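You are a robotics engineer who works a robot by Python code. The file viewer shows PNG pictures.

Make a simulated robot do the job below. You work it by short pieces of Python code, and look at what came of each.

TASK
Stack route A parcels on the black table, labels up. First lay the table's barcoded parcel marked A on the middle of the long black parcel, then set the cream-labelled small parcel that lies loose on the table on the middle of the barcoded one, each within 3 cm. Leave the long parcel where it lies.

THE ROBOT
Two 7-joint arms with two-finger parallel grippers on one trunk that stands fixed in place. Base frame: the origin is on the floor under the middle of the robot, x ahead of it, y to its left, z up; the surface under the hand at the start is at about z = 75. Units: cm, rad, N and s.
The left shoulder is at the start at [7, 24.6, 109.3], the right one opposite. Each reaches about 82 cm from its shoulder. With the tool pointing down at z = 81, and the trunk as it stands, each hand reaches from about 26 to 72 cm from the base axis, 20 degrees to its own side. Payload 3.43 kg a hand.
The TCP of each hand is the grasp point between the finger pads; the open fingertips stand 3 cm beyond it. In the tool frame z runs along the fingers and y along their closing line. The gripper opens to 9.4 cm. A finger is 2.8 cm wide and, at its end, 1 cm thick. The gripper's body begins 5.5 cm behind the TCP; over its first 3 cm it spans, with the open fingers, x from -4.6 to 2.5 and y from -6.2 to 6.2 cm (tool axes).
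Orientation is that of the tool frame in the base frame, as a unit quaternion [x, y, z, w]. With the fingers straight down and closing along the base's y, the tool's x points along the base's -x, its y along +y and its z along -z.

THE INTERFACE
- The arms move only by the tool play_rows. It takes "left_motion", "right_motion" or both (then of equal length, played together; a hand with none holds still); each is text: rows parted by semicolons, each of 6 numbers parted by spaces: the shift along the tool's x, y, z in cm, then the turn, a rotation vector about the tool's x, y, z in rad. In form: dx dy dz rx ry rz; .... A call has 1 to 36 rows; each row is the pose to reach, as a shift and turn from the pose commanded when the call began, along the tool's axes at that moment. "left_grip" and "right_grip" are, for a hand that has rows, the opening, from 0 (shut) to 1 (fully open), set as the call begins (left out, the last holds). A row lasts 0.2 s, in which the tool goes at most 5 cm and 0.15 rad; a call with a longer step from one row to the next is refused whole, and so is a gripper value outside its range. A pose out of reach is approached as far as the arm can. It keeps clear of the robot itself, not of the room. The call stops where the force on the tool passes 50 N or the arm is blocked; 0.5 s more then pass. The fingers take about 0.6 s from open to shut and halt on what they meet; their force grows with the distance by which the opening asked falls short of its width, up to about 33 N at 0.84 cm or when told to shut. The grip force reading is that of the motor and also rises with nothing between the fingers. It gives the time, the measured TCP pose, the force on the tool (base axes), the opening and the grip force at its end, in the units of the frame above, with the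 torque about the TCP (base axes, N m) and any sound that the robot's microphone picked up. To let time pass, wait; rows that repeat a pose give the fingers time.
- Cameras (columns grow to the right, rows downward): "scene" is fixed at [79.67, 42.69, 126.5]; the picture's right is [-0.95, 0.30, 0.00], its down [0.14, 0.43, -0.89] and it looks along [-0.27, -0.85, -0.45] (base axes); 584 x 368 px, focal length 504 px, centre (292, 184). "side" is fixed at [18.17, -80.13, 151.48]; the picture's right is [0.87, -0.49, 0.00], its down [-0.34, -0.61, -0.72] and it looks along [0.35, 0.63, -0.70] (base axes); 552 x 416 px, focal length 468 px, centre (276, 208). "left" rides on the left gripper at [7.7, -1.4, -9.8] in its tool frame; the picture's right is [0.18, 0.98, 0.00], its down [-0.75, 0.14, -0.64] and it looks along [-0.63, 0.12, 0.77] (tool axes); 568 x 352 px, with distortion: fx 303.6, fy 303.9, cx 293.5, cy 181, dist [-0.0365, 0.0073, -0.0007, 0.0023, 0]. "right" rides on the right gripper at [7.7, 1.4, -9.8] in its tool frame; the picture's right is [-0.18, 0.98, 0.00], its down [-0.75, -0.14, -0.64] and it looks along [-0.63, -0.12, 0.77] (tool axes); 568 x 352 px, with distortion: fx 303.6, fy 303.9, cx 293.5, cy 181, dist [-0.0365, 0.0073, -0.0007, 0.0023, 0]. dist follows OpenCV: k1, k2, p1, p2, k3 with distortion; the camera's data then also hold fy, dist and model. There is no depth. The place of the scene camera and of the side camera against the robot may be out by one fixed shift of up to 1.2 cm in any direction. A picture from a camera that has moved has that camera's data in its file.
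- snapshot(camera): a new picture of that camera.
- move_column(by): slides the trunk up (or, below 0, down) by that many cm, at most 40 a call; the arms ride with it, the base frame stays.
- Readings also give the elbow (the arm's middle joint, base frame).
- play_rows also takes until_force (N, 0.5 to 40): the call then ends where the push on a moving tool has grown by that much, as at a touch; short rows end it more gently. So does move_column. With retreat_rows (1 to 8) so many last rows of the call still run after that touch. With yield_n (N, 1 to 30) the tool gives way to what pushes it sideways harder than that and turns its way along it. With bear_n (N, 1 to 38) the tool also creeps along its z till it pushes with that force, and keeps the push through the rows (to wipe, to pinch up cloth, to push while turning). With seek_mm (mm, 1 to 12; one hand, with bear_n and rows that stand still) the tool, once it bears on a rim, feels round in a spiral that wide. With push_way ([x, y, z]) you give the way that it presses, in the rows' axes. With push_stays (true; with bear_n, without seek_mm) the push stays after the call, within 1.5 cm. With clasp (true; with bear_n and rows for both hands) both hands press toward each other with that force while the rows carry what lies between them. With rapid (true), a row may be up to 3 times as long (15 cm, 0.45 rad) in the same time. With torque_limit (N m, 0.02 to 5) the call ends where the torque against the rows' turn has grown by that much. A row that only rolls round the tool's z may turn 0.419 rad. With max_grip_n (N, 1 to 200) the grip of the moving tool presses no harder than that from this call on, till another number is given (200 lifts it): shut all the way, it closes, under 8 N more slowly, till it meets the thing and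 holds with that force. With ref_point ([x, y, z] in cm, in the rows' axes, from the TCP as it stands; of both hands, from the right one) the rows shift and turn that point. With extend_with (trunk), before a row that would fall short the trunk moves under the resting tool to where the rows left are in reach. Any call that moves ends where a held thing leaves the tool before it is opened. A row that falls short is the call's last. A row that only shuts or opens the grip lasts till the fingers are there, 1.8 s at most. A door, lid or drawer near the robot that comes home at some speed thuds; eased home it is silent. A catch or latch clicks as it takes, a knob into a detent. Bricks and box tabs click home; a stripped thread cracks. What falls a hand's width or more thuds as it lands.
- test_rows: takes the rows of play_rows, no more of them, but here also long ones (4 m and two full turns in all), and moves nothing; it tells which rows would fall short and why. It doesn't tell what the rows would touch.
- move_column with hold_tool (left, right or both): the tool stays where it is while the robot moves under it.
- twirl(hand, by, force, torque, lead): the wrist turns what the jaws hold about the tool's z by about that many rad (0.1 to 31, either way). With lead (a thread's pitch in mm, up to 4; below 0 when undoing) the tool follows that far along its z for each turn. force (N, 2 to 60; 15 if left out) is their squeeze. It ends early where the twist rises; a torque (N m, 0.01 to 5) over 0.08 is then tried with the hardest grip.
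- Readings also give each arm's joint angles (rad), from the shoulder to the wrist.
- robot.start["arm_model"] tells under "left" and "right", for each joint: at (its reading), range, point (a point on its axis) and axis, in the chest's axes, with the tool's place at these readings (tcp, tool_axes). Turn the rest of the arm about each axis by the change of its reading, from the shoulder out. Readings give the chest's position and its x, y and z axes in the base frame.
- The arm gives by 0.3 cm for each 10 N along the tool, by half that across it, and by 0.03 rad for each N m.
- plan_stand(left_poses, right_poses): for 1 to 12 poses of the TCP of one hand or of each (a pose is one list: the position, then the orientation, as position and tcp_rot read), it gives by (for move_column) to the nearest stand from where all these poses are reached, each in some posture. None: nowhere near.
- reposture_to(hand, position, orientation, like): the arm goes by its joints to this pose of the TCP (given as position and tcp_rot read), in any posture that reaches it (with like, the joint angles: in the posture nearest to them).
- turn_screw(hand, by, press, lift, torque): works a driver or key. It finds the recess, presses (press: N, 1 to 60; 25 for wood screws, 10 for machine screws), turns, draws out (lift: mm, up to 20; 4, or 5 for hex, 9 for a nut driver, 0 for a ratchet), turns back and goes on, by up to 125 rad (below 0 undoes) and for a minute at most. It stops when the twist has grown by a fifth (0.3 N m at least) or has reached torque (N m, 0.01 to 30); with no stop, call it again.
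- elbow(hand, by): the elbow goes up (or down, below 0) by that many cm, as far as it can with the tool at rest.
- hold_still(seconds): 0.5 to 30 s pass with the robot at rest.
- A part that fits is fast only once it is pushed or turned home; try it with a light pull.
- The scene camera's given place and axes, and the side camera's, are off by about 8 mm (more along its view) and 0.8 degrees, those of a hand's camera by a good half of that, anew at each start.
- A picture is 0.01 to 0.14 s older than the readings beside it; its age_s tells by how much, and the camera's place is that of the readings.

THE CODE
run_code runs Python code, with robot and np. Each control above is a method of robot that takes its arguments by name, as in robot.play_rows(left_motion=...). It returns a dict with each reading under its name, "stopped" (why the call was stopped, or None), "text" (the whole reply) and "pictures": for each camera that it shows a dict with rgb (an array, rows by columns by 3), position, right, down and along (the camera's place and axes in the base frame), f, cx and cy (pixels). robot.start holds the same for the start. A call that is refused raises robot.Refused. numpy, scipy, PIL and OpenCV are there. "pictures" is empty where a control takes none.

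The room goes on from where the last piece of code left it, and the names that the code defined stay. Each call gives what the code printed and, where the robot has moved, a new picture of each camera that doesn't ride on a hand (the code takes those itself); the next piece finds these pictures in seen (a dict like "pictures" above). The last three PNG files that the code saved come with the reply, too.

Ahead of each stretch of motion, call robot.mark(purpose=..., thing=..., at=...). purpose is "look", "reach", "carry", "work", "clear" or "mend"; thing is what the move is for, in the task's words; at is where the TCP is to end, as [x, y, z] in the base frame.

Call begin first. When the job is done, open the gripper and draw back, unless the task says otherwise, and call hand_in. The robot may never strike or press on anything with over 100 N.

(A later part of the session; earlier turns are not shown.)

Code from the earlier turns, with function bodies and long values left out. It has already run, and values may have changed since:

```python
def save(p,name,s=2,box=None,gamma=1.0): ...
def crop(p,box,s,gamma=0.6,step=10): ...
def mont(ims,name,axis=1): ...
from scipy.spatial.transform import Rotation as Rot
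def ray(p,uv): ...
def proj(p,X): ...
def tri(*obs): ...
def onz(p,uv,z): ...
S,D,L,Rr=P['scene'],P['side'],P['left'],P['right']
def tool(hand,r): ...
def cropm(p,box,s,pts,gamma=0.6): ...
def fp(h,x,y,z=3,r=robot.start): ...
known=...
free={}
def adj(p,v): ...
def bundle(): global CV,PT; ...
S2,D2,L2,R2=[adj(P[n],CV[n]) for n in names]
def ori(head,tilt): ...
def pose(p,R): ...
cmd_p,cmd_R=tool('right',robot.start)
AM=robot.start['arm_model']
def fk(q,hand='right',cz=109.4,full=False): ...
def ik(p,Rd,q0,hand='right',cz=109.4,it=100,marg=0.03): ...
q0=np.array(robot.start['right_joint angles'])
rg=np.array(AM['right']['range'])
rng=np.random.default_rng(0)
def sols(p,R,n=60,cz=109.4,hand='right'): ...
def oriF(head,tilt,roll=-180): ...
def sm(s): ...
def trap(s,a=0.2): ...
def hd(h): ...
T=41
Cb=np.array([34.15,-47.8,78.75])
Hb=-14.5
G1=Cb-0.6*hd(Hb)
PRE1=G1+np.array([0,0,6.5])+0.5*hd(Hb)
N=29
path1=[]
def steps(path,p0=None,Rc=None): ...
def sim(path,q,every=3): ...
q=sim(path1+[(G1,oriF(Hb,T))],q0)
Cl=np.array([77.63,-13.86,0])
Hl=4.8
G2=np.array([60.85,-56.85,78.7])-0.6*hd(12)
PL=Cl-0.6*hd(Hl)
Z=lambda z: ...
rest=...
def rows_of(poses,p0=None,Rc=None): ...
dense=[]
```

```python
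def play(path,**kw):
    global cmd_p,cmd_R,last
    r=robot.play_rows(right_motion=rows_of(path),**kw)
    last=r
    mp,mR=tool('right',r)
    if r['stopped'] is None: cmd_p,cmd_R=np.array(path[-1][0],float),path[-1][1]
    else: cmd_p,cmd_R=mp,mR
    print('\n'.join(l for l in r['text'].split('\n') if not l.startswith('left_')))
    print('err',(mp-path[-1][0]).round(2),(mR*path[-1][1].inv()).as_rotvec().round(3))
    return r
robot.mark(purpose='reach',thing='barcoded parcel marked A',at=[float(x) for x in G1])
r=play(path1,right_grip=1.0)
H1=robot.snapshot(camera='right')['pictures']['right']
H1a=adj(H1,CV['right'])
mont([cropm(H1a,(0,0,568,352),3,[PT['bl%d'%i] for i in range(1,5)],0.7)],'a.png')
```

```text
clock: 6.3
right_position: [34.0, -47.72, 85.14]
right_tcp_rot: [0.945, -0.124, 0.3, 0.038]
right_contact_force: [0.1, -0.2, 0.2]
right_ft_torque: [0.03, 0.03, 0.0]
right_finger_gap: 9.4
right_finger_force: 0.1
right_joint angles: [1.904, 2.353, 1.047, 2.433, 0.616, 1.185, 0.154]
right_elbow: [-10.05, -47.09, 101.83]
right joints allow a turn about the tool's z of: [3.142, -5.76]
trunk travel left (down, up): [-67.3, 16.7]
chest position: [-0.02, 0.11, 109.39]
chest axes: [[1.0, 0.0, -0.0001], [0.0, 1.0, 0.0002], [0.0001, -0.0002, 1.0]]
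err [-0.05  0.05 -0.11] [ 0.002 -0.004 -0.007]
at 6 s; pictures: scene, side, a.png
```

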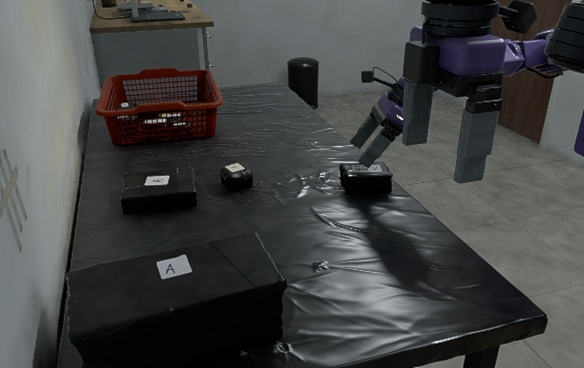

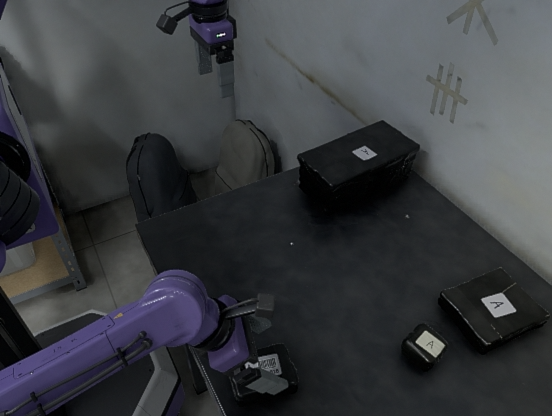

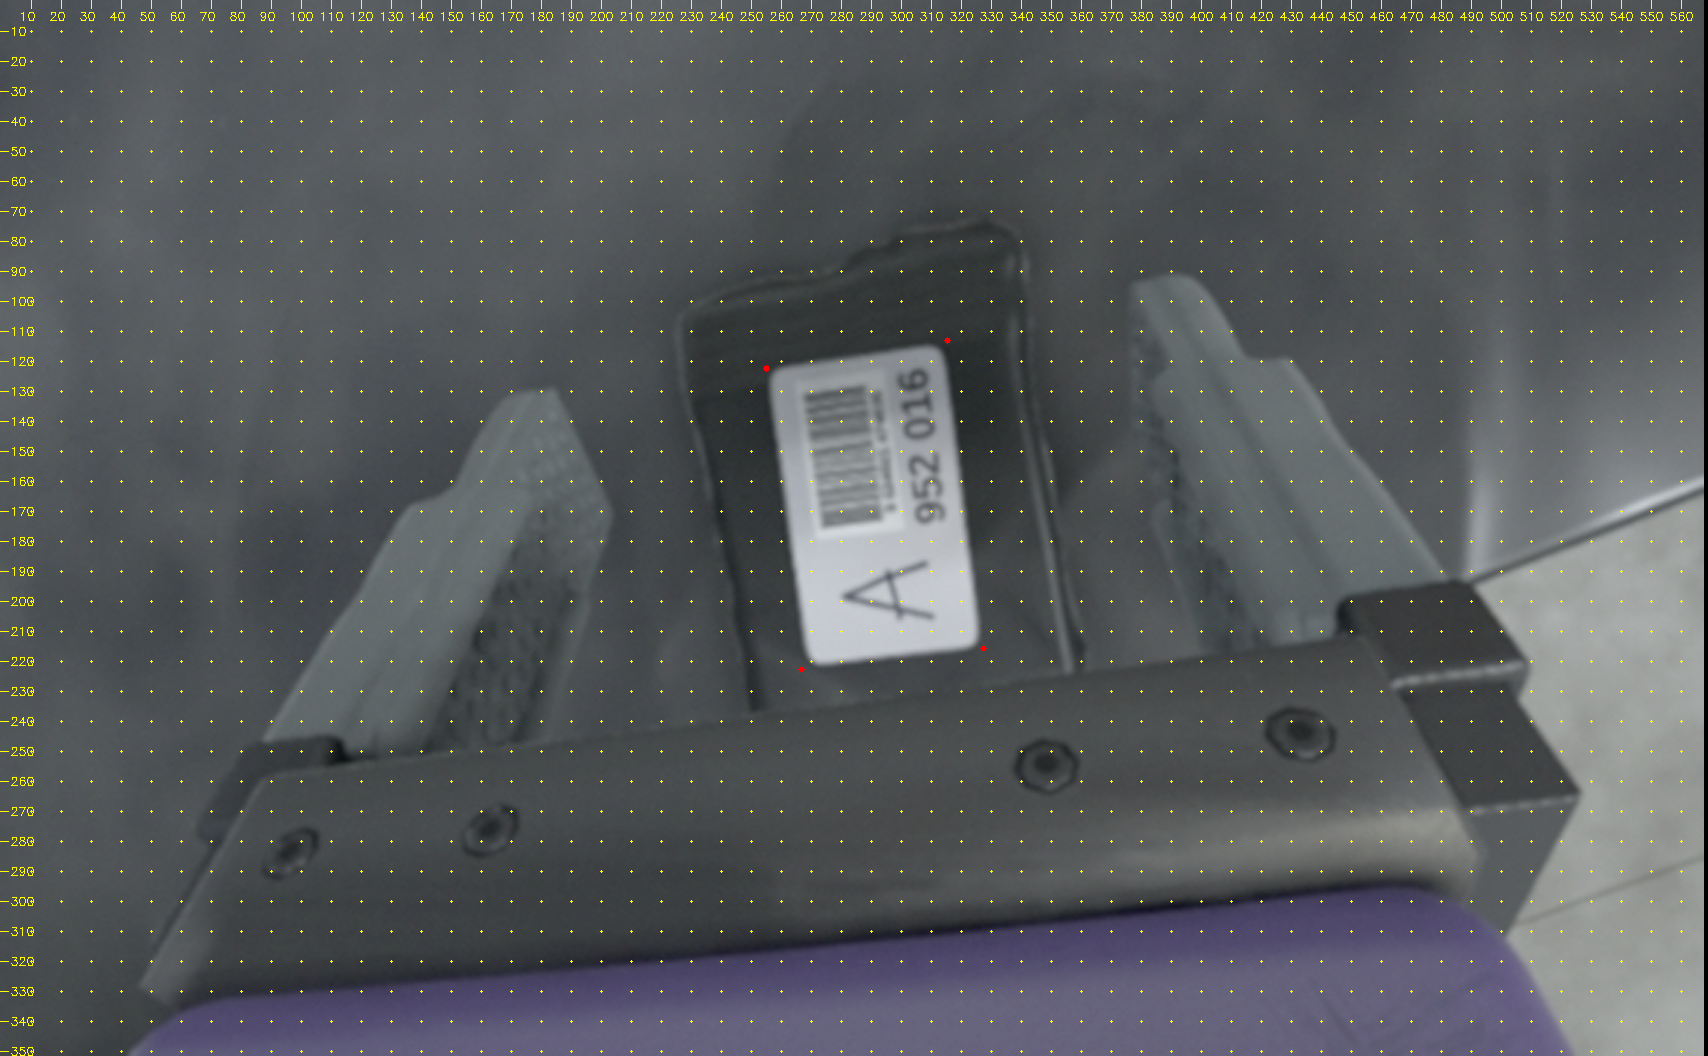

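```python
for k,uv in zip(['bl1','bl2','bl3','bl4'],[(268.5,222),(326.5,215.3),(313.5,114),(255.5,122.5)]): free[k].append(('right',H1,uv,1.2))
known.append(('right',Rr,(204,171),fp('right',-1.4,-4.7),2))
bundle()
H1a=adj(H1,CV['right'])
e1=np.array([onz(H1a,uv,79.0) for uv in [(225,108),(228,135),(235,165),(243,200),(249,235)]])
e2=np.array([onz(H1a,uv,79.0) for uv in [(342,85),(345,125),(351,165),(357,195),(361,220)]])
e3=np.array([onz(H1a,uv,79.0) for uv in [(240,95),(275,88),(305,76),(328,72)]])
for e in (e1,e2,e3):
    d=e-Cb; print(np.c_[d@hd(Hb),d@hd(Hb+90)].round(2).tolist())
```

```text
rms 0.4671293687541621 max 1.8834671999640493 18
scene [ 0.412  0.98   1.245  0.001 -0.003  0.006]
side [-0.     0.832  0.784 -0.001  0.005 -0.003]
left [ 0.133 -0.023  0.339  0.003  0.002  0.003]
right [ 0.565  0.066 -0.592  0.001  0.002  0.007]
bl1 [ 31.41 -44.84  79.5 ] [0.08 0.1  0.19]
bl2 [ 30.38 -48.45  79.4 ] [0.08 0.08 0.19]
bl3 [ 36.43 -50.23  79.5 ] [0.07 0.08 0.2 ]
bl4 [ 37.45 -46.69  79.54] [0.07 0.07 0.19]
sl1b [ 61.98 -55.12  79.27] [0.17 0.14 0.22]
sl2b [ 58.8  -56.03  79.3 ] [0.16 0.13 0.23]
sl3b [ 59.78 -59.98  79.25] [0.17 0.14 0.23]
sl4b [ 62.99 -58.96  79.18] [0.19 0.15 0.24]
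ll1 [ 79.79 -17.58  85.18] [0.25 0.19 0.2 ]
ll2 [ 75.73 -18.08  85.22] [0.23 0.19 0.19]
ll3 [ 75.33 -13.78  85.12] [0.22 0.16 0.19]
ll4 [ 79.41 -13.29  85.13] [0.25 0.2  0.2 ]
lc1 [ 64.88 -21.35  84.87] [0.27 0.34 0.27]
lc2 [64.11 -8.56 84.67] [0.25 0.33 0.28]
lc3 [90.24 -6.35 84.6 ] [0.35 0.35 0.34]
lc4 [ 91.32 -19.14  84.75] [0.36 0.37 0.33]
dimple [ 53.92 -23.54  74.8 ] [0.25 0.26 0.35]
dimple2 [65.13 -6.94 75.23] [0.32 0.38 0.51]
[[4.25, 3.82], [2.52, 3.93], [0.53, 3.8], [-1.81, 3.68], [-4.17, 3.7]]
[[4.3, -3.71], [1.86, -3.54], [-0.63, -3.54], [-2.56, -3.64], [-4.18, -3.65]]
[[4.87, 2.7], [4.87, 0.4], [5.25, -1.57], [5.23, -3.0]]
at 6 s; pictures: none, as the robot has not moved
```

```python
G1=Cb-0.55*hd(Hb)+0.06*hd(Hb+90)+Z(0.05)
def line(p1,R1,n,f=sm):
    p0,Rc=cmd_p.copy(),cmd_R;rv=(Rc.inv()*R1).as_rotvec()
    return [(p0+(np.array(p1)-p0)*f(i/n),Rc*Rot.from_rotvec(rv*f(i/n))) for i in range(1,n+1)]
robot.mark(purpose='reach',thing='barcoded parcel marked A',at=[float(x) for x in G1])
r=play(line(G1,oriF(Hb,T),7))
if r['stopped'] is None and np.linalg.norm(r['right_contact_force'])<3:
    r=play([(cmd_p,cmd_R)],right_grip=0.0,max_grip_n=22)
H2=robot.snapshot(camera='right')['pictures']['right'];H2a=adj(H2,CV['right'])
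mont([cropm(H2a,(0,0,568,352),3,[PT['bl%d'%i] for i in range(1,5)],0.7)],'a.png')
sc=robot.snapshot(camera='scene')['pictures']['scene'];sd=robot.snapshot(camera='side')['pictures']['side']
mont([crop(sc,(320,90,440,205),6),crop(sd,(180,300,310,416),6)],'b.png')
```

```text
clock: 8.2
right_position: [33.4, -47.67, 78.83]
right_tcp_rot: [0.929, -0.119, 0.348, 0.046]
right_contact_force: [-0.3, 0.4, -0.3]
right_ft_torque: [0.03, 0.0, -0.02]
right_finger_gap: 9.4
right_finger_force: 0.0
right_joint angles: [1.862, 2.375, 0.808, 2.367, 0.4, 0.834, 0.389]
right_elbow: [-10.97, -46.26, 101.71]
right joints allow a turn about the tool's z of: [2.793, -5.934]
trunk travel left (down, up): [-67.3, 16.7]
chest position: [-0.02, 0.11, 109.39]
chest axes: [[1.0, 0.0, 0.0], [0.0, 1.0, 0.0002], [0.0, -0.0002, 1.0]]
err [-0.23 -0.07  0.03] [-0.003 -0.001 -0.003]
clock: 9.5
right_position: [33.42, -47.65, 78.85]
right_tcp_rot: [0.928, -0.119, 0.349, 0.046]
right_contact_force: [0.6, 0.4, -1.1]
right_mean force: [-0.1, -0.14, 0.14]
right_ft_torque: [-0.06, -0.07, -0.01]
right_finger_gap: 7.9
right_finger_force: 18.5
right_joint angles: [1.862, 2.377, 0.806, 2.368, 0.398, 0.833, 0.391]
right_elbow: [-11.07, -46.03, 101.66]
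right joints allow a turn about the tool's z of: [2.793, -5.934]
trunk travel left (down, up): [-67.3, 16.7]
chest position: [-0.02, 0.11, 109.39]
chest axes: [[1.0, 0.0, -0.0001], [0.0, 1.0, 0.0002], [0.0001, -0.0002, 1.0]]
err [-0.21 -0.05  0.05] [-0.003 -0.003 -0.003]
at 10 s; pictures: scene, side, a.png, b.png
```

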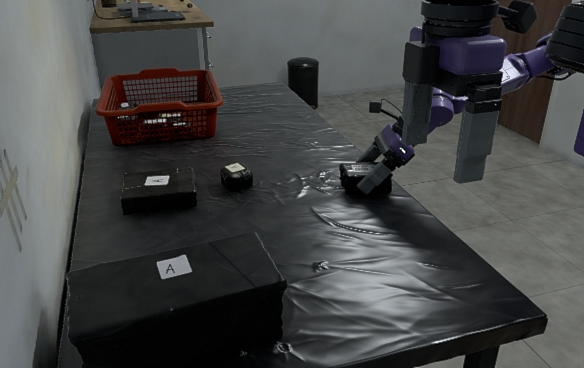

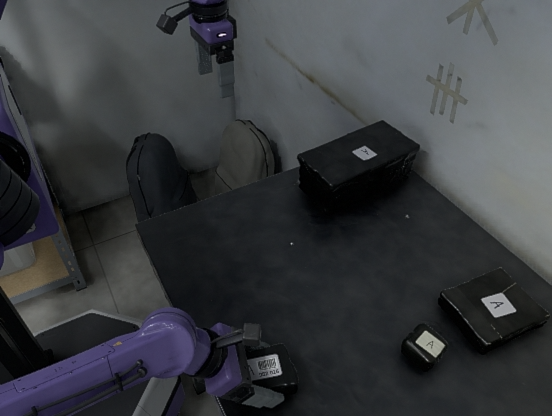

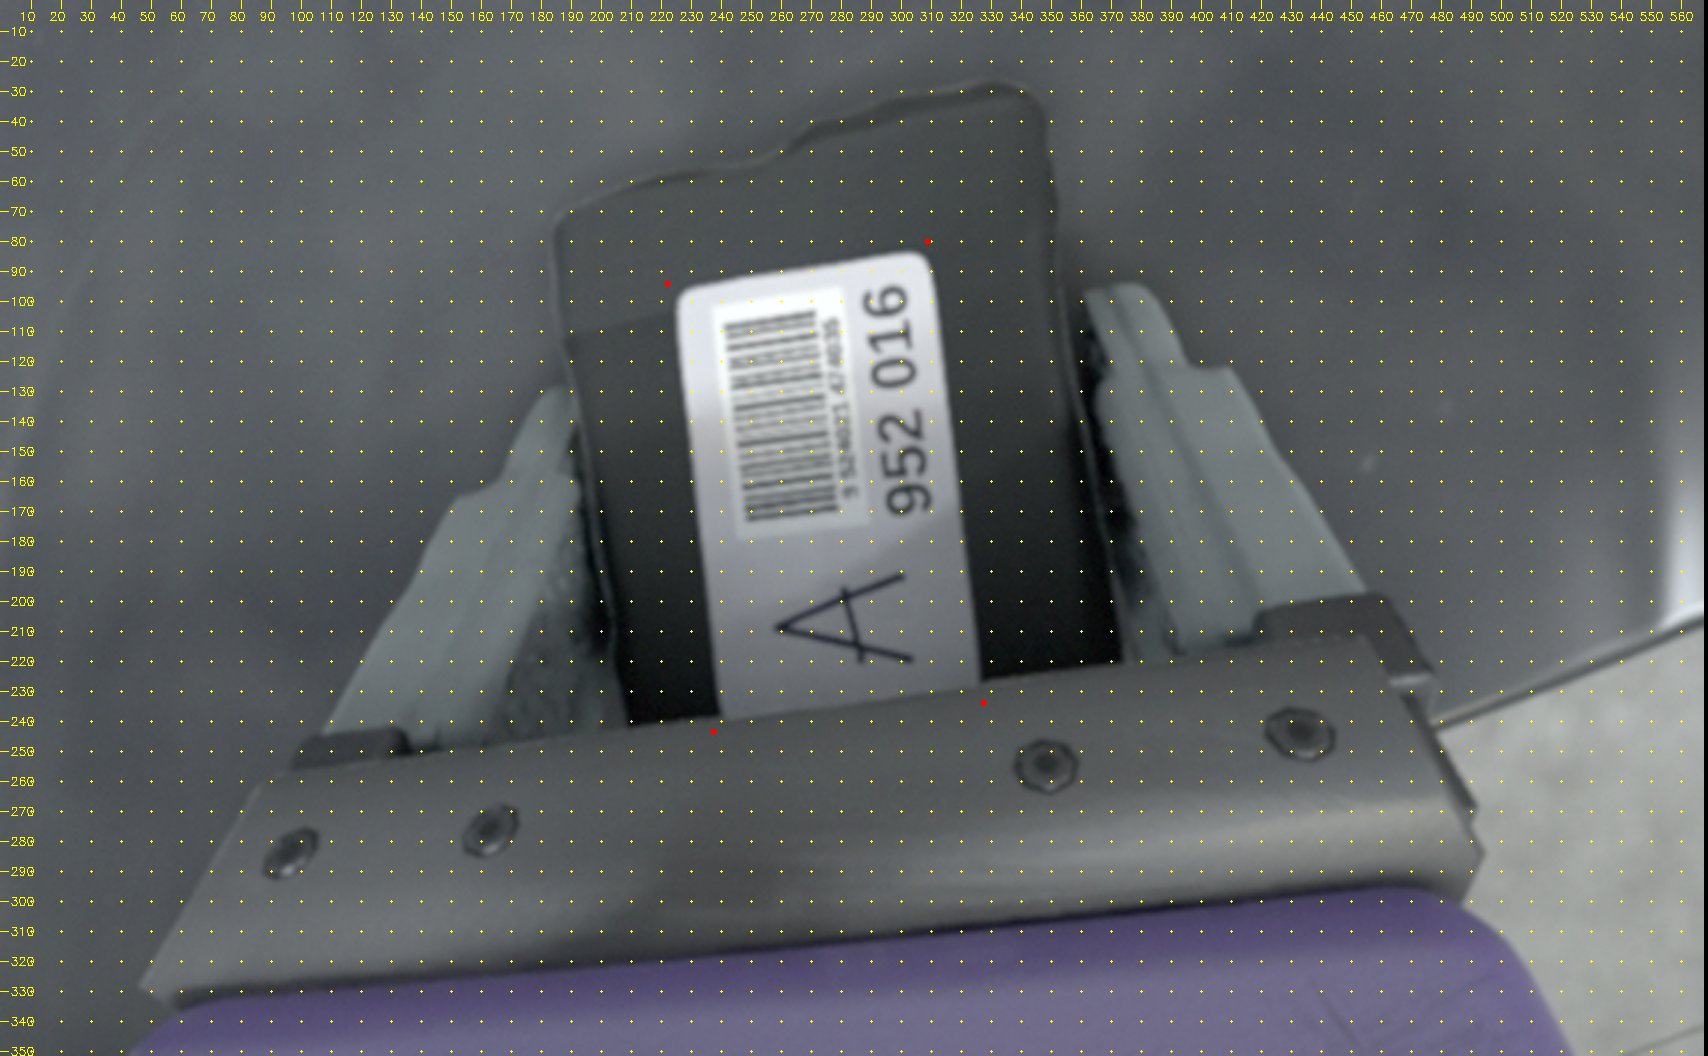

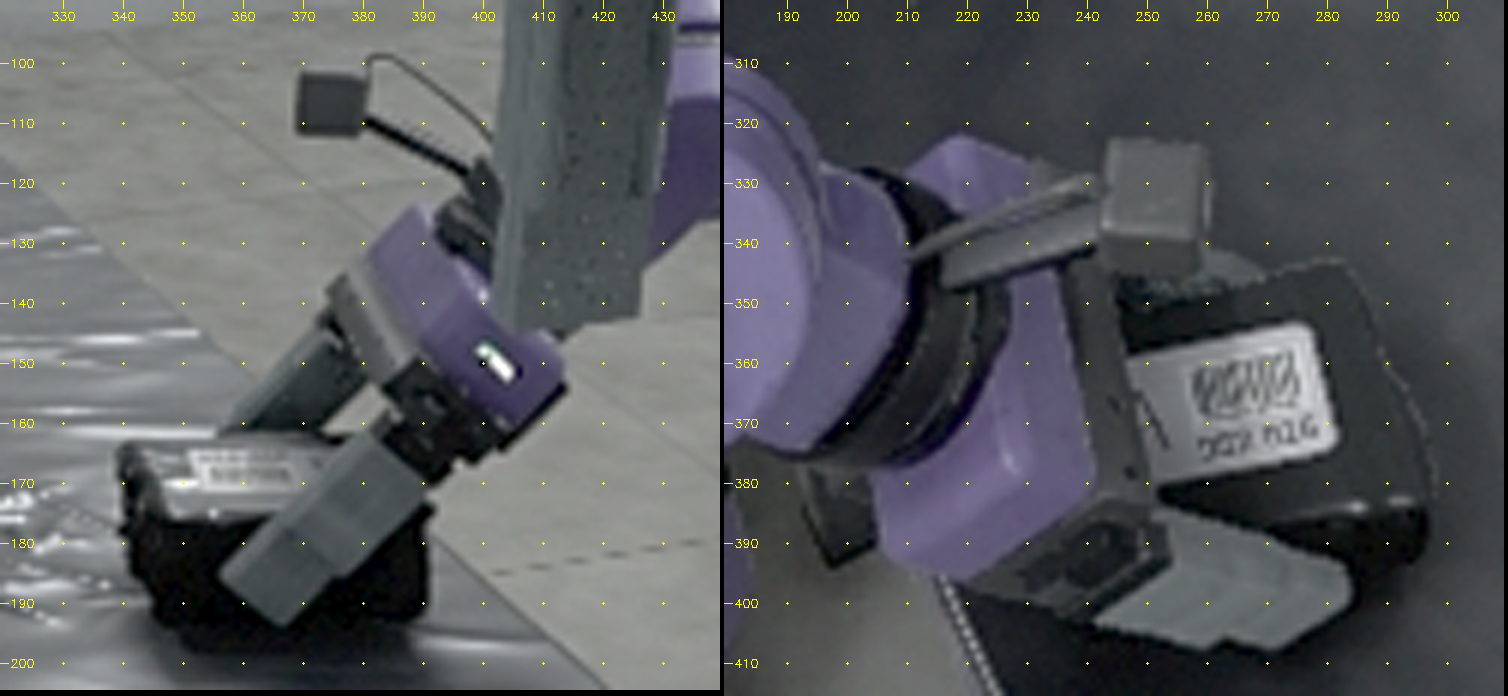

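```python
def bez(ctrl,n,h0,h1,t0=T,t1=T,a=0.3):
    ctrl=np.array(ctrl,float);m=len(ctrl)-1
    from math import comb
    ts=np.linspace(0,1,400)
    C=sum(comb(m,k)*(ts**k*(1-ts)**(m-k))[:,None]*ctrl[k] for k in range(m+1))
    Ls=np.r_[0,np.cumsum(np.linalg.norm(np.diff(C,axis=0),axis=1))];Ls/=Ls[-1]
    out=[]
    for i in range(1,n+1):
        s=trap(i/n,a);p=np.array([np.interp(s,Ls,C[:,j]) for j in range(3)])
        out.append((p,oriF(h0+(h1-h0)*sm(s),t0+(t1-t0)*sm(s))))
    return out
grasp1=np.array(last['right_position'])
off1=(Cb-grasp1)@hd(Hb);print('offset',off1)
PL=Cl-off1*hd(Hl)
path=bez([cmd_p,cmd_p+np.array([3,-0.5,15]),PL+np.array([-8,-8,98]),PL+Z(91)],21,Hb,Hl)
print(steps(path));print([p.round(1).tolist() for p,_ in path])
t=robot.test_rows(right_motion=rows_of(path+[(PL+Z(88.3),oriF(Hl,T))]))['text'];print(t)
if t.startswith('every row'):
    robot.mark(purpose='carry',thing='barcoded parcel marked A',at=[float(x) for x in PL+Z(88.95)])
    r=play(path)
    H3=robot.snapshot(camera='right')['pictures']['right'];H3a=adj(H3,CV['right'])
    mont([cropm(H3a,(0,0,568,352),3,[PT['lc%d'%i]*s+PT['lc%d'%(i%4+1)]*(1-s) for i in range(1,5) for s in np.linspace(0,1,12)],0.7)],'a.png')
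    sc=robot.snapshot(camera='scene')['pictures']['scene'];sd=robot.snapshot(camera='side')['pictures']['side']
    mont([crop(sc,(55,160,305,368),4),crop(sd,(285,70,435,225),5)],'b.png')
```

```text
offset 0.7443047780841815
(np.float64(4.15), 0.034)
[[33.7, -47.6, 79.1], [34.0, -47.6, 80.1], [34.6, -47.4, 81.6], [35.7, -46.8, 83.5], [37.5, -45.7, 85.6], [40.0, -44.1, 87.6], [43.0, -41.9, 89.5], [46.1, -39.6, 90.9], [49.3, -37.2, 92.1], [52.5, -34.7, 92.9], [55.7, -32.1, 93.6], [58.9, -29.5, 94.0], [62.1, -26.9, 94.3], [65.3, -24.2, 94.3], [68.4, -21.5, 94.0], [71.2, -19.2, 93.6], [73.3, -17.3, 92.9], [75.0, -15.8, 92.3], [76.1, -14.7, 91.6], [76.7, -14.1, 91.2], [76.9, -13.9, 91.0]]
every row is in reach
clock: 12.2
right_position: [52.82, -34.38, 93.2]
right_tcp_rot: [0.935, -0.047, 0.351, 0.017]
right_contact_force: [-0.6, -0.1, -0.6]
right_ft_torque: [0.03, -0.01, 0.0]
right_finger_gap: 4.52
right_finger_force: 0.1
right_joint angles: [2.072, 1.428, 0.988, 2.173, 0.646, 1.194, 0.705]
right_elbow: [13.73, -52.97, 111.22]
right joints allow a turn about the tool's z of: [2.269, -6.283]
trunk travel left (down, up): [-67.3, 16.7]
chest position: [-0.06, 0.07, 109.39]
chest axes: [[1.0, -0.0001, 0.0003], [0.0001, 1.0, 0.0006], [-0.0003, -0.0006, 1.0]]
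stopped in row 11 (right hand): the held thing left the tool; the commanded pose is now the measured one
err [-24.07 -20.46   2.2 ] [ 0.001 -0.003 -0.184]
at 13 s; pictures: scene, side, a.png, b.png
```

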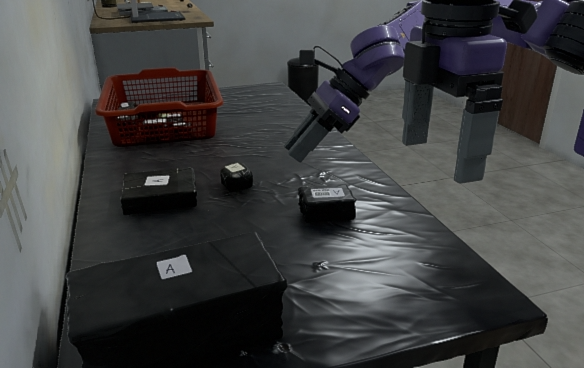

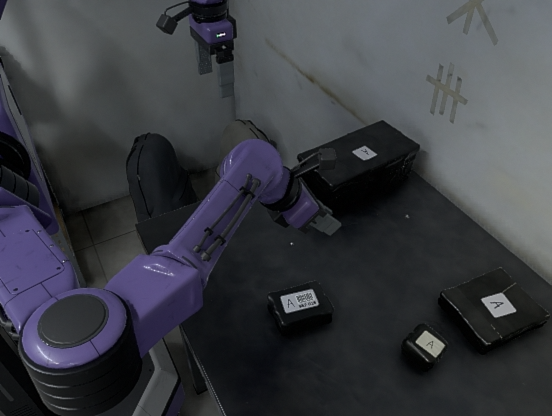

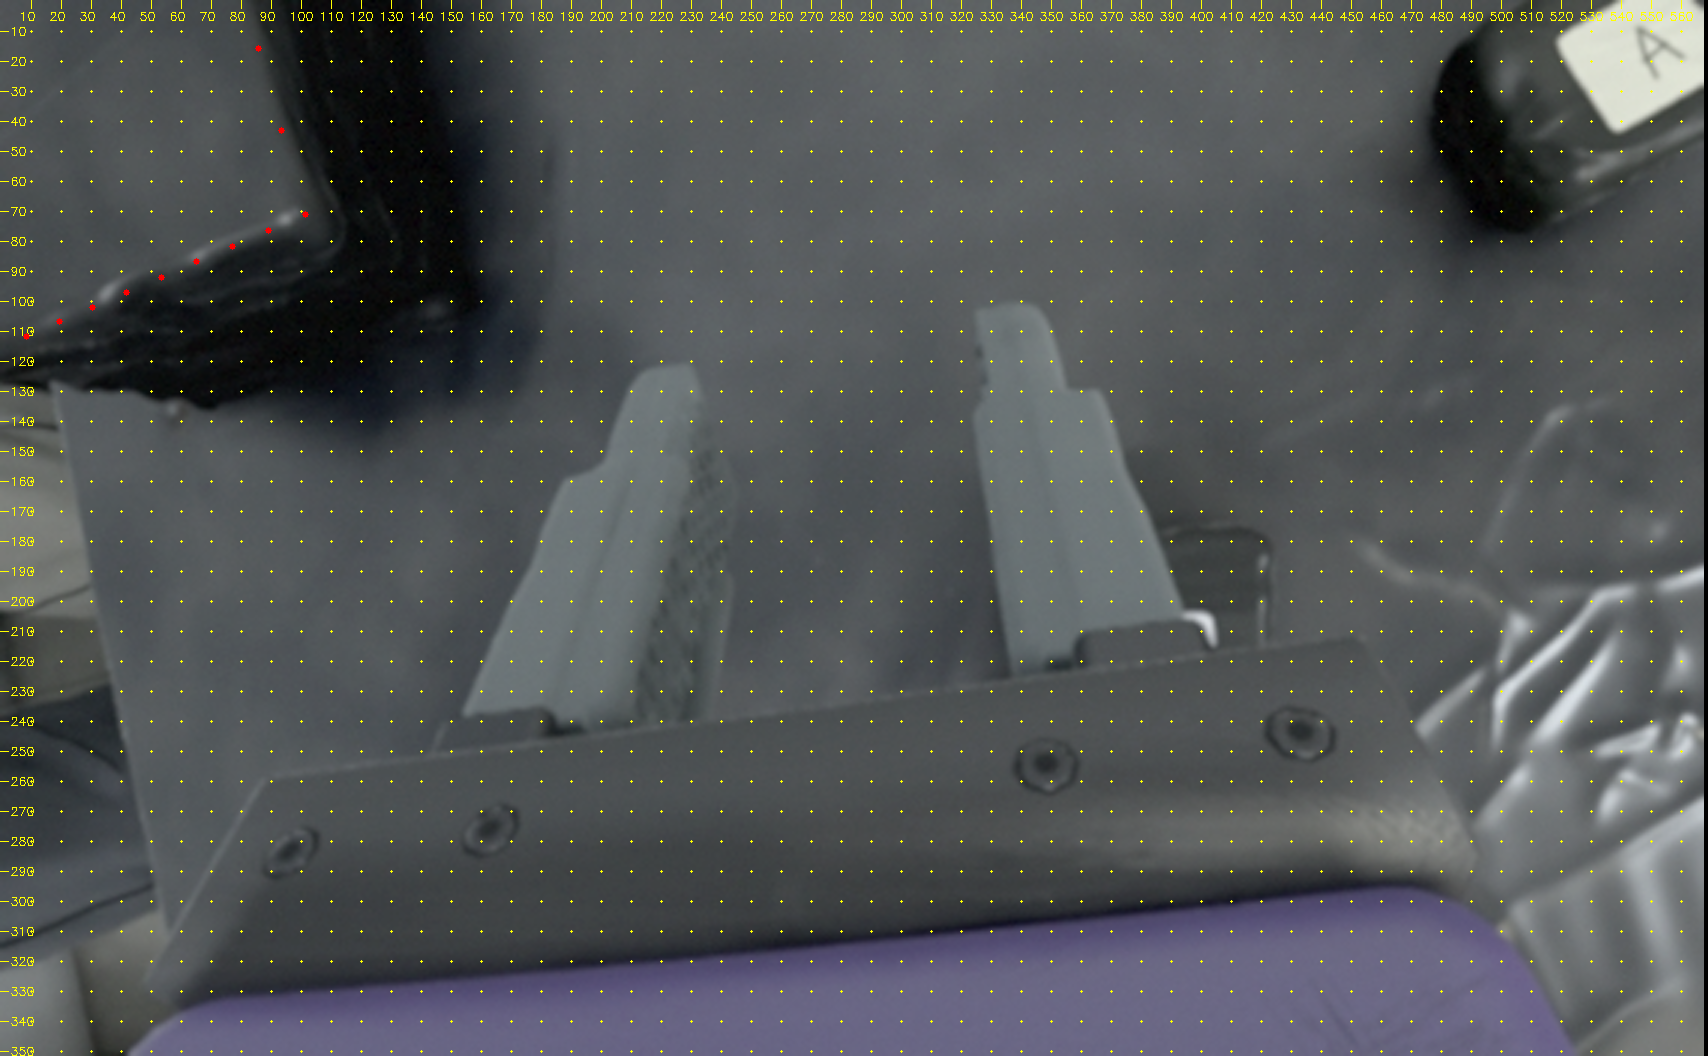

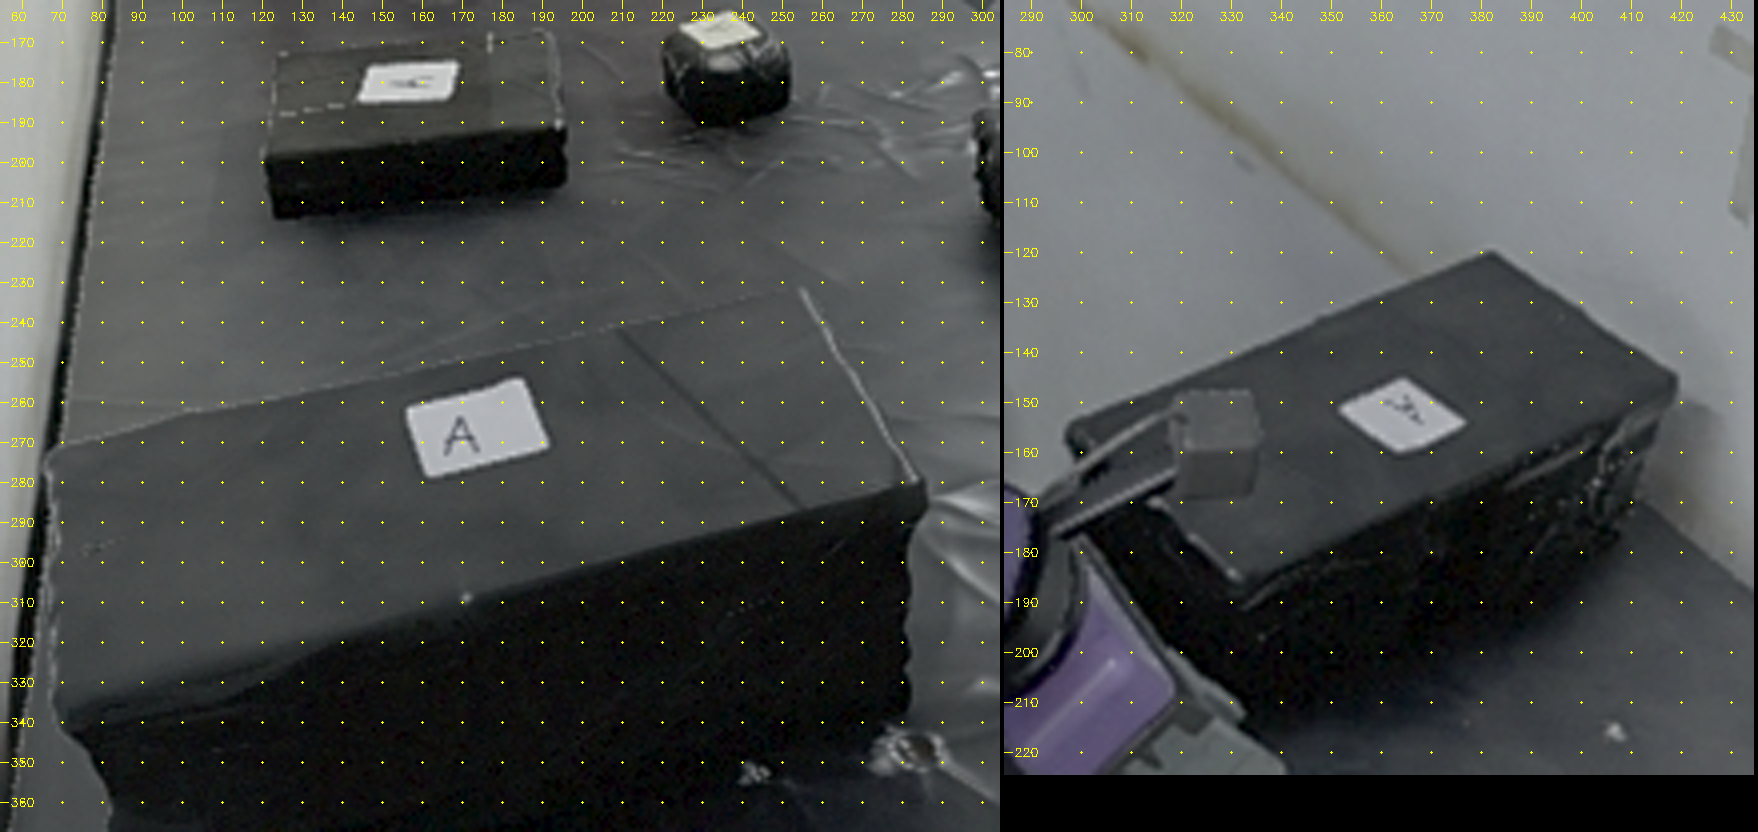

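```python
print(last['text'])
sc1=robot.snapshot(camera='scene')['pictures']['scene'];sd1=robot.snapshot(camera='side')['pictures']['side']
mont([crop(sc1,(290,172,365,228),10),crop(sd1,(260,272,342,342),10)],'a.png')
mont([crop(H3,(370,160,440,225),10),crop(H3,(465,0,568,90),8)],'b.png')
```

```text
clock: 12.2
left_position: [48.77, -0.85, 106.01]
left_tcp_rot: [0.001, 1.0, 0.0, 0.001]
left_contact_force: [0.3, -1.1, 0.1]
left_ft_torque: [0.0, -0.01, -0.03]
left_finger_gap: 9.41
left_finger_force: 0.0
left_joint angles: [2.564, -0.04, 0.733, 1.417, 0.075, -1.51, 1.213]
left_elbow: [24.66, 21.33, 132.29]
right_position: [52.82, -34.38, 93.2]
right_tcp_rot: [0.935, -0.047, 0.351, 0.017]
right_contact_force: [-0.6, -0.1, -0.6]
right_ft_torque: [0.03, -0.01, 0.0]
right_finger_gap: 4.52
right_finger_force: 0.1
right_joint angles: [2.072, 1.428, 0.988, 2.173, 0.646, 1.194, 0.705]
right_elbow: [13.73, -52.97, 111.22]
right joints allow a turn about the tool's z of: [2.269, -6.283]
trunk travel left (down, up): [-67.3, 16.7]
chest position: [-0.06, 0.07, 109.39]
chest axes: [[1.0, -0.0001, 0.0003], [0.0001, 1.0, 0.0006], [-0.0003, -0.0006, 1.0]]
stopped in row 11 (right hand): the held thing left the tool; the commanded pose is now the measured one
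at 14 s; pictures: a.png, b.png
```

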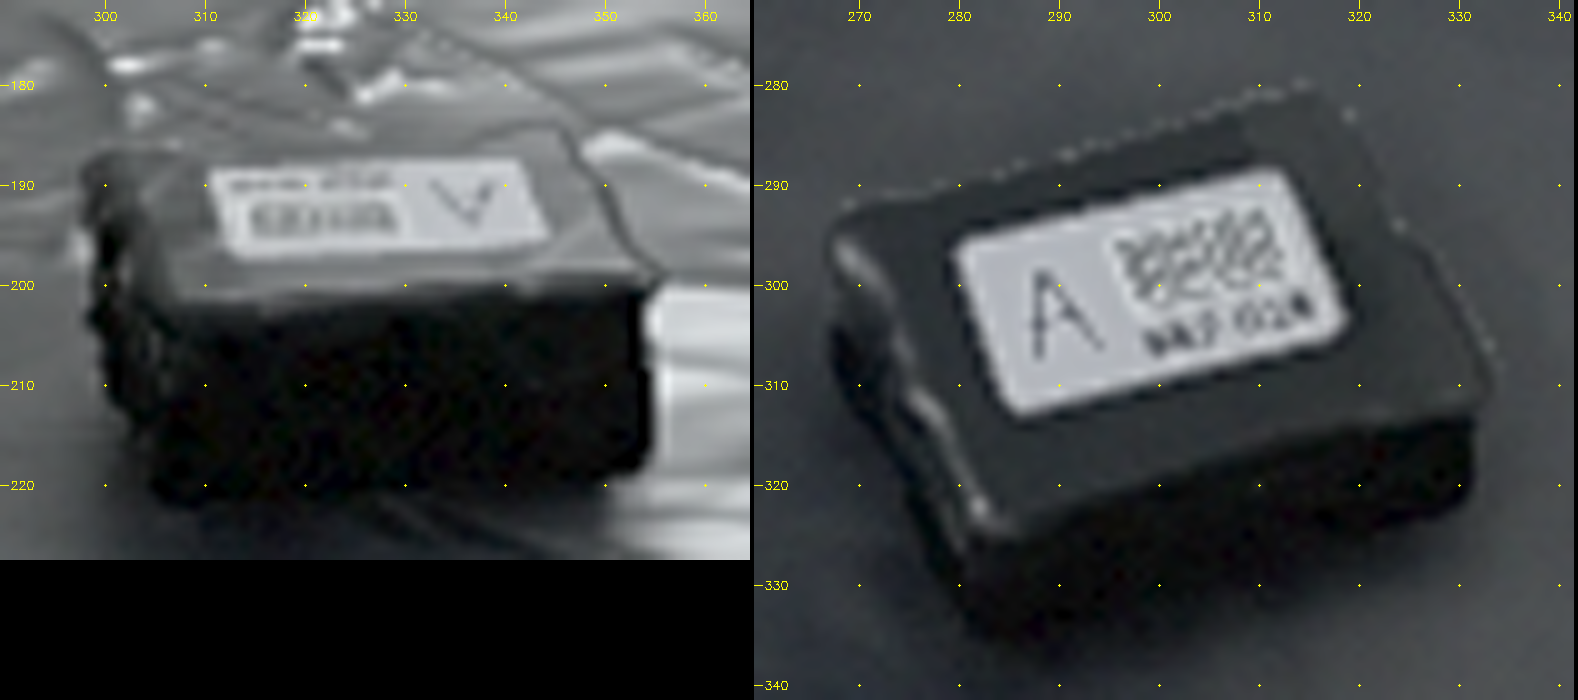

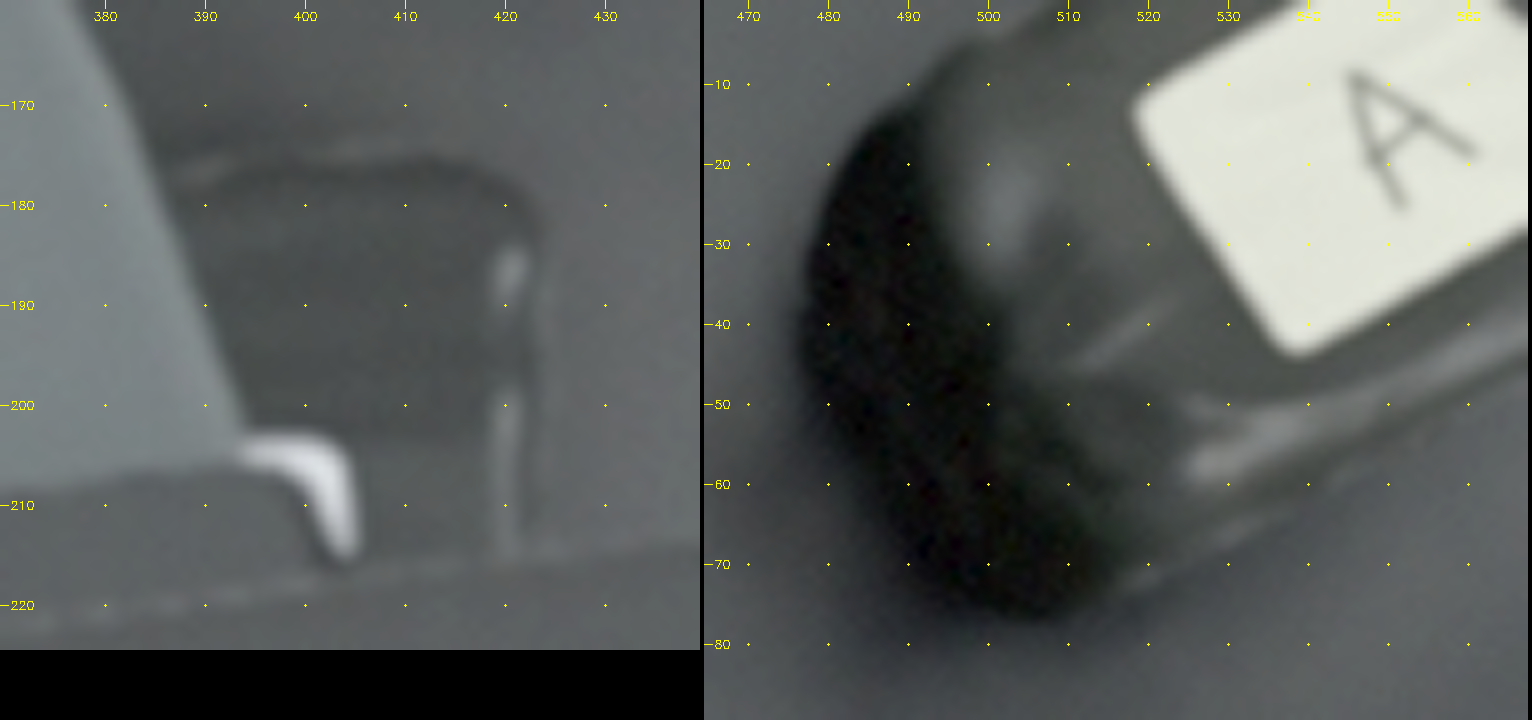

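```python
for k,a,b in [('m1',(345,195.3),(278.7,295.8)),('m2',(341.3,187.2),(285,313.8)),('m3',(310,188.3),(319.6,304.8)),('m4',(312.5,197.3),(312.2,287.6))]:
    free[k]=[('scene',sc1,a,0.6),('side',sd1,b,0.6)]
free['m3'].append(('right',H3,(404.3,202.7),1))
free['sl1b'].append(('right',H3,(516.5,12),1.5));free['sl2b'].append(('right',H3,(537.5,45.3),1.5))
bundle()
def rigid2(A,B):
    A=np.array(A)[:,:2];B=np.array(B)[:,:2];a=A-A.mean(0);b=B-B.mean(0)
    th=np.arctan2((a[:,0]*b[:,1]-a[:,1]*b[:,0]).sum(),(a*b).sum())
    R=np.array([[np.cos(th),-np.sin(th)],[np.sin(th),np.cos(th)]])
    return np.degrees(th),lambda x:R@(np.array(x)[:2]-A.mean(0))+B.mean(0)
Cb0=Cb+0.06*hd(Hb+90)
th,F=rigid2([PT['bl%d'%i] for i in range(1,5)],[PT['m%d'%i] for i in range(1,5)])
print(th,F(Cb0))
```

```text
rms 0.4540569714905396 max 1.776415843684239 18
scene [ 0.299  0.942  0.965 -0.    -0.002  0.005]
side [-0.082  0.815  0.732 -0.001  0.006 -0.003]
left [ 0.115 -0.032  0.343  0.003  0.003  0.003]
right [ 0.533  0.071 -0.628  0.001  0.004  0.008]
bl1 [ 31.41 -44.82  79.44] [0.08 0.09 0.18]
bl2 [ 30.37 -48.44  79.34] [0.08 0.08 0.18]
bl3 [ 36.44 -50.23  79.43] [0.07 0.07 0.18]
bl4 [ 37.47 -46.67  79.47] [0.07 0.07 0.18]
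sl1b [ 62.07 -55.13  79.2 ] [0.14 0.12 0.19]
sl2b [ 58.88 -56.01  79.19] [0.13 0.11 0.19]
sl3b [ 59.86 -59.99  79.16] [0.15 0.13 0.2 ]
sl4b [ 63.07 -58.96  79.08] [0.17 0.14 0.21]
ll1 [ 79.92 -17.53  85.12] [0.21 0.18 0.18]
ll2 [ 75.85 -18.03  85.16] [0.2  0.18 0.18]
ll3 [ 75.45 -13.74  85.05] [0.19 0.15 0.17]
ll4 [ 79.54 -13.23  85.07] [0.21 0.18 0.19]
lc1 [ 64.97 -21.31  84.81] [0.25 0.33 0.27]
lc2 [64.19 -8.5  84.61] [0.23 0.32 0.28]
lc3 [90.41 -6.28 84.53] [0.31 0.34 0.33]
lc4 [ 91.49 -19.08  84.68] [0.31 0.37 0.32]
dimple [ 53.98 -23.52  74.73] [0.25 0.26 0.34]
dimple2 [65.21 -6.89 75.12] [0.31 0.39 0.51]
m1 [ 43.33 -37.    79.49] [0.11 0.13 0.16]
m2 [ 42.5  -40.77  79.3 ] [0.12 0.12 0.17]
m3 [ 48.82 -42.13  79.37] [0.09 0.09 0.17]
m4 [ 49.62 -38.36  79.42] [0.12 0.13 0.17]
4.334002704764664 [ 46.32677078 -39.7469164 ]
at 14 s; pictures: none, as the robot has not moved
```

```python
Hb2=Hb+th;Cb2=np.r_[F(Cb0),78.5]
G1b=Cb2-0.35*hd(Hb2)
def poly(pts,n,R1,a=0.3,rot_end=1.0):
    C=np.array(pts);Ls=np.r_[0,np.cumsum(np.linalg.norm(np.diff(C,axis=0),axis=1))];Ls/=Ls[-1]
    rv=(cmd_R.inv()*R1).as_rotvec();out=[]
    for i in range(1,n+1):
        s=trap(i/n,a);out.append((np.array([np.interp(s,Ls,C[:,j]) for j in range(3)]),cmd_R*Rot.from_rotvec(rv*sm(s/rot_end))))
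    return out
def bz(ctrl):
    from math import comb
    ctrl=np.array(ctrl,float);m=len(ctrl)-1;ts=np.linspace(0,1,200)
    return list(sum(comb(m,k)*(ts**k*(1-ts)**(m-k))[:,None]*ctrl[k] for k in range(m+1)))
path=poly(bz([cmd_p,G1b+Z(12),G1b+Z(6)])+[G1b],14,oriF(Hb2,T),a=0.45,rot_end=0.6)
print(steps(path));t=robot.test_rows(right_motion=rows_of(path))['text'];print(t)
if t.startswith('every row'):
    robot.mark(purpose='mend',thing='barcoded parcel marked A',at=[float(x) for x in G1b])
    r=play(path,right_grip=1.0,max_grip_n=200)
    H4=robot.snapshot(camera='right')['pictures']['right'];H4a=adj(H4,CV['right'])
    mont([cropm(H4a,(0,0,568,352),3,[PT['m%d'%i] for i in range(1,5)],0.6)],'a.png')
    sc=robot.snapshot(camera='scene')['pictures']['scene'];sd=robot.snapshot(camera='side')['pictures']['side']
    mont([crop(sc,(280,115,400,230),6),crop(sd,(220,230,350,346),6)],'b.png')
```

```text
(np.float64(2.47), 0.022)
every row is in reach
clock: 17.1
right_position: [46.12, -39.62, 78.42]
right_tcp_rot: [0.933, -0.08, 0.35, 0.031]
right_contact_force: [0.8, 0.2, -0.5]
right_ft_torque: [0.0, -0.01, 0.0]
right_finger_gap: 9.41
right_finger_force: 0.1
right_joint angles: [1.937, 1.616, 0.665, 2.19, 0.218, 0.911, 1.045]
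right_elbow: [8.34, -53.43, 107.3]
right joints allow a turn about the tool's z of: [1.92, -4.014]
trunk travel left (down, up): [-67.3, 16.7]
chest position: [-0.02, 0.11, 109.39]
chest axes: [[1.0, 0.0, -0.0001], [0.0, 1.0, 0.0002], [0.0001, -0.0002, 1.0]]
err [ 0.14  0.07 -0.08] [-0.002 -0.002  0.006]
at 17 s; pictures: scene, side, a.png, b.png
```

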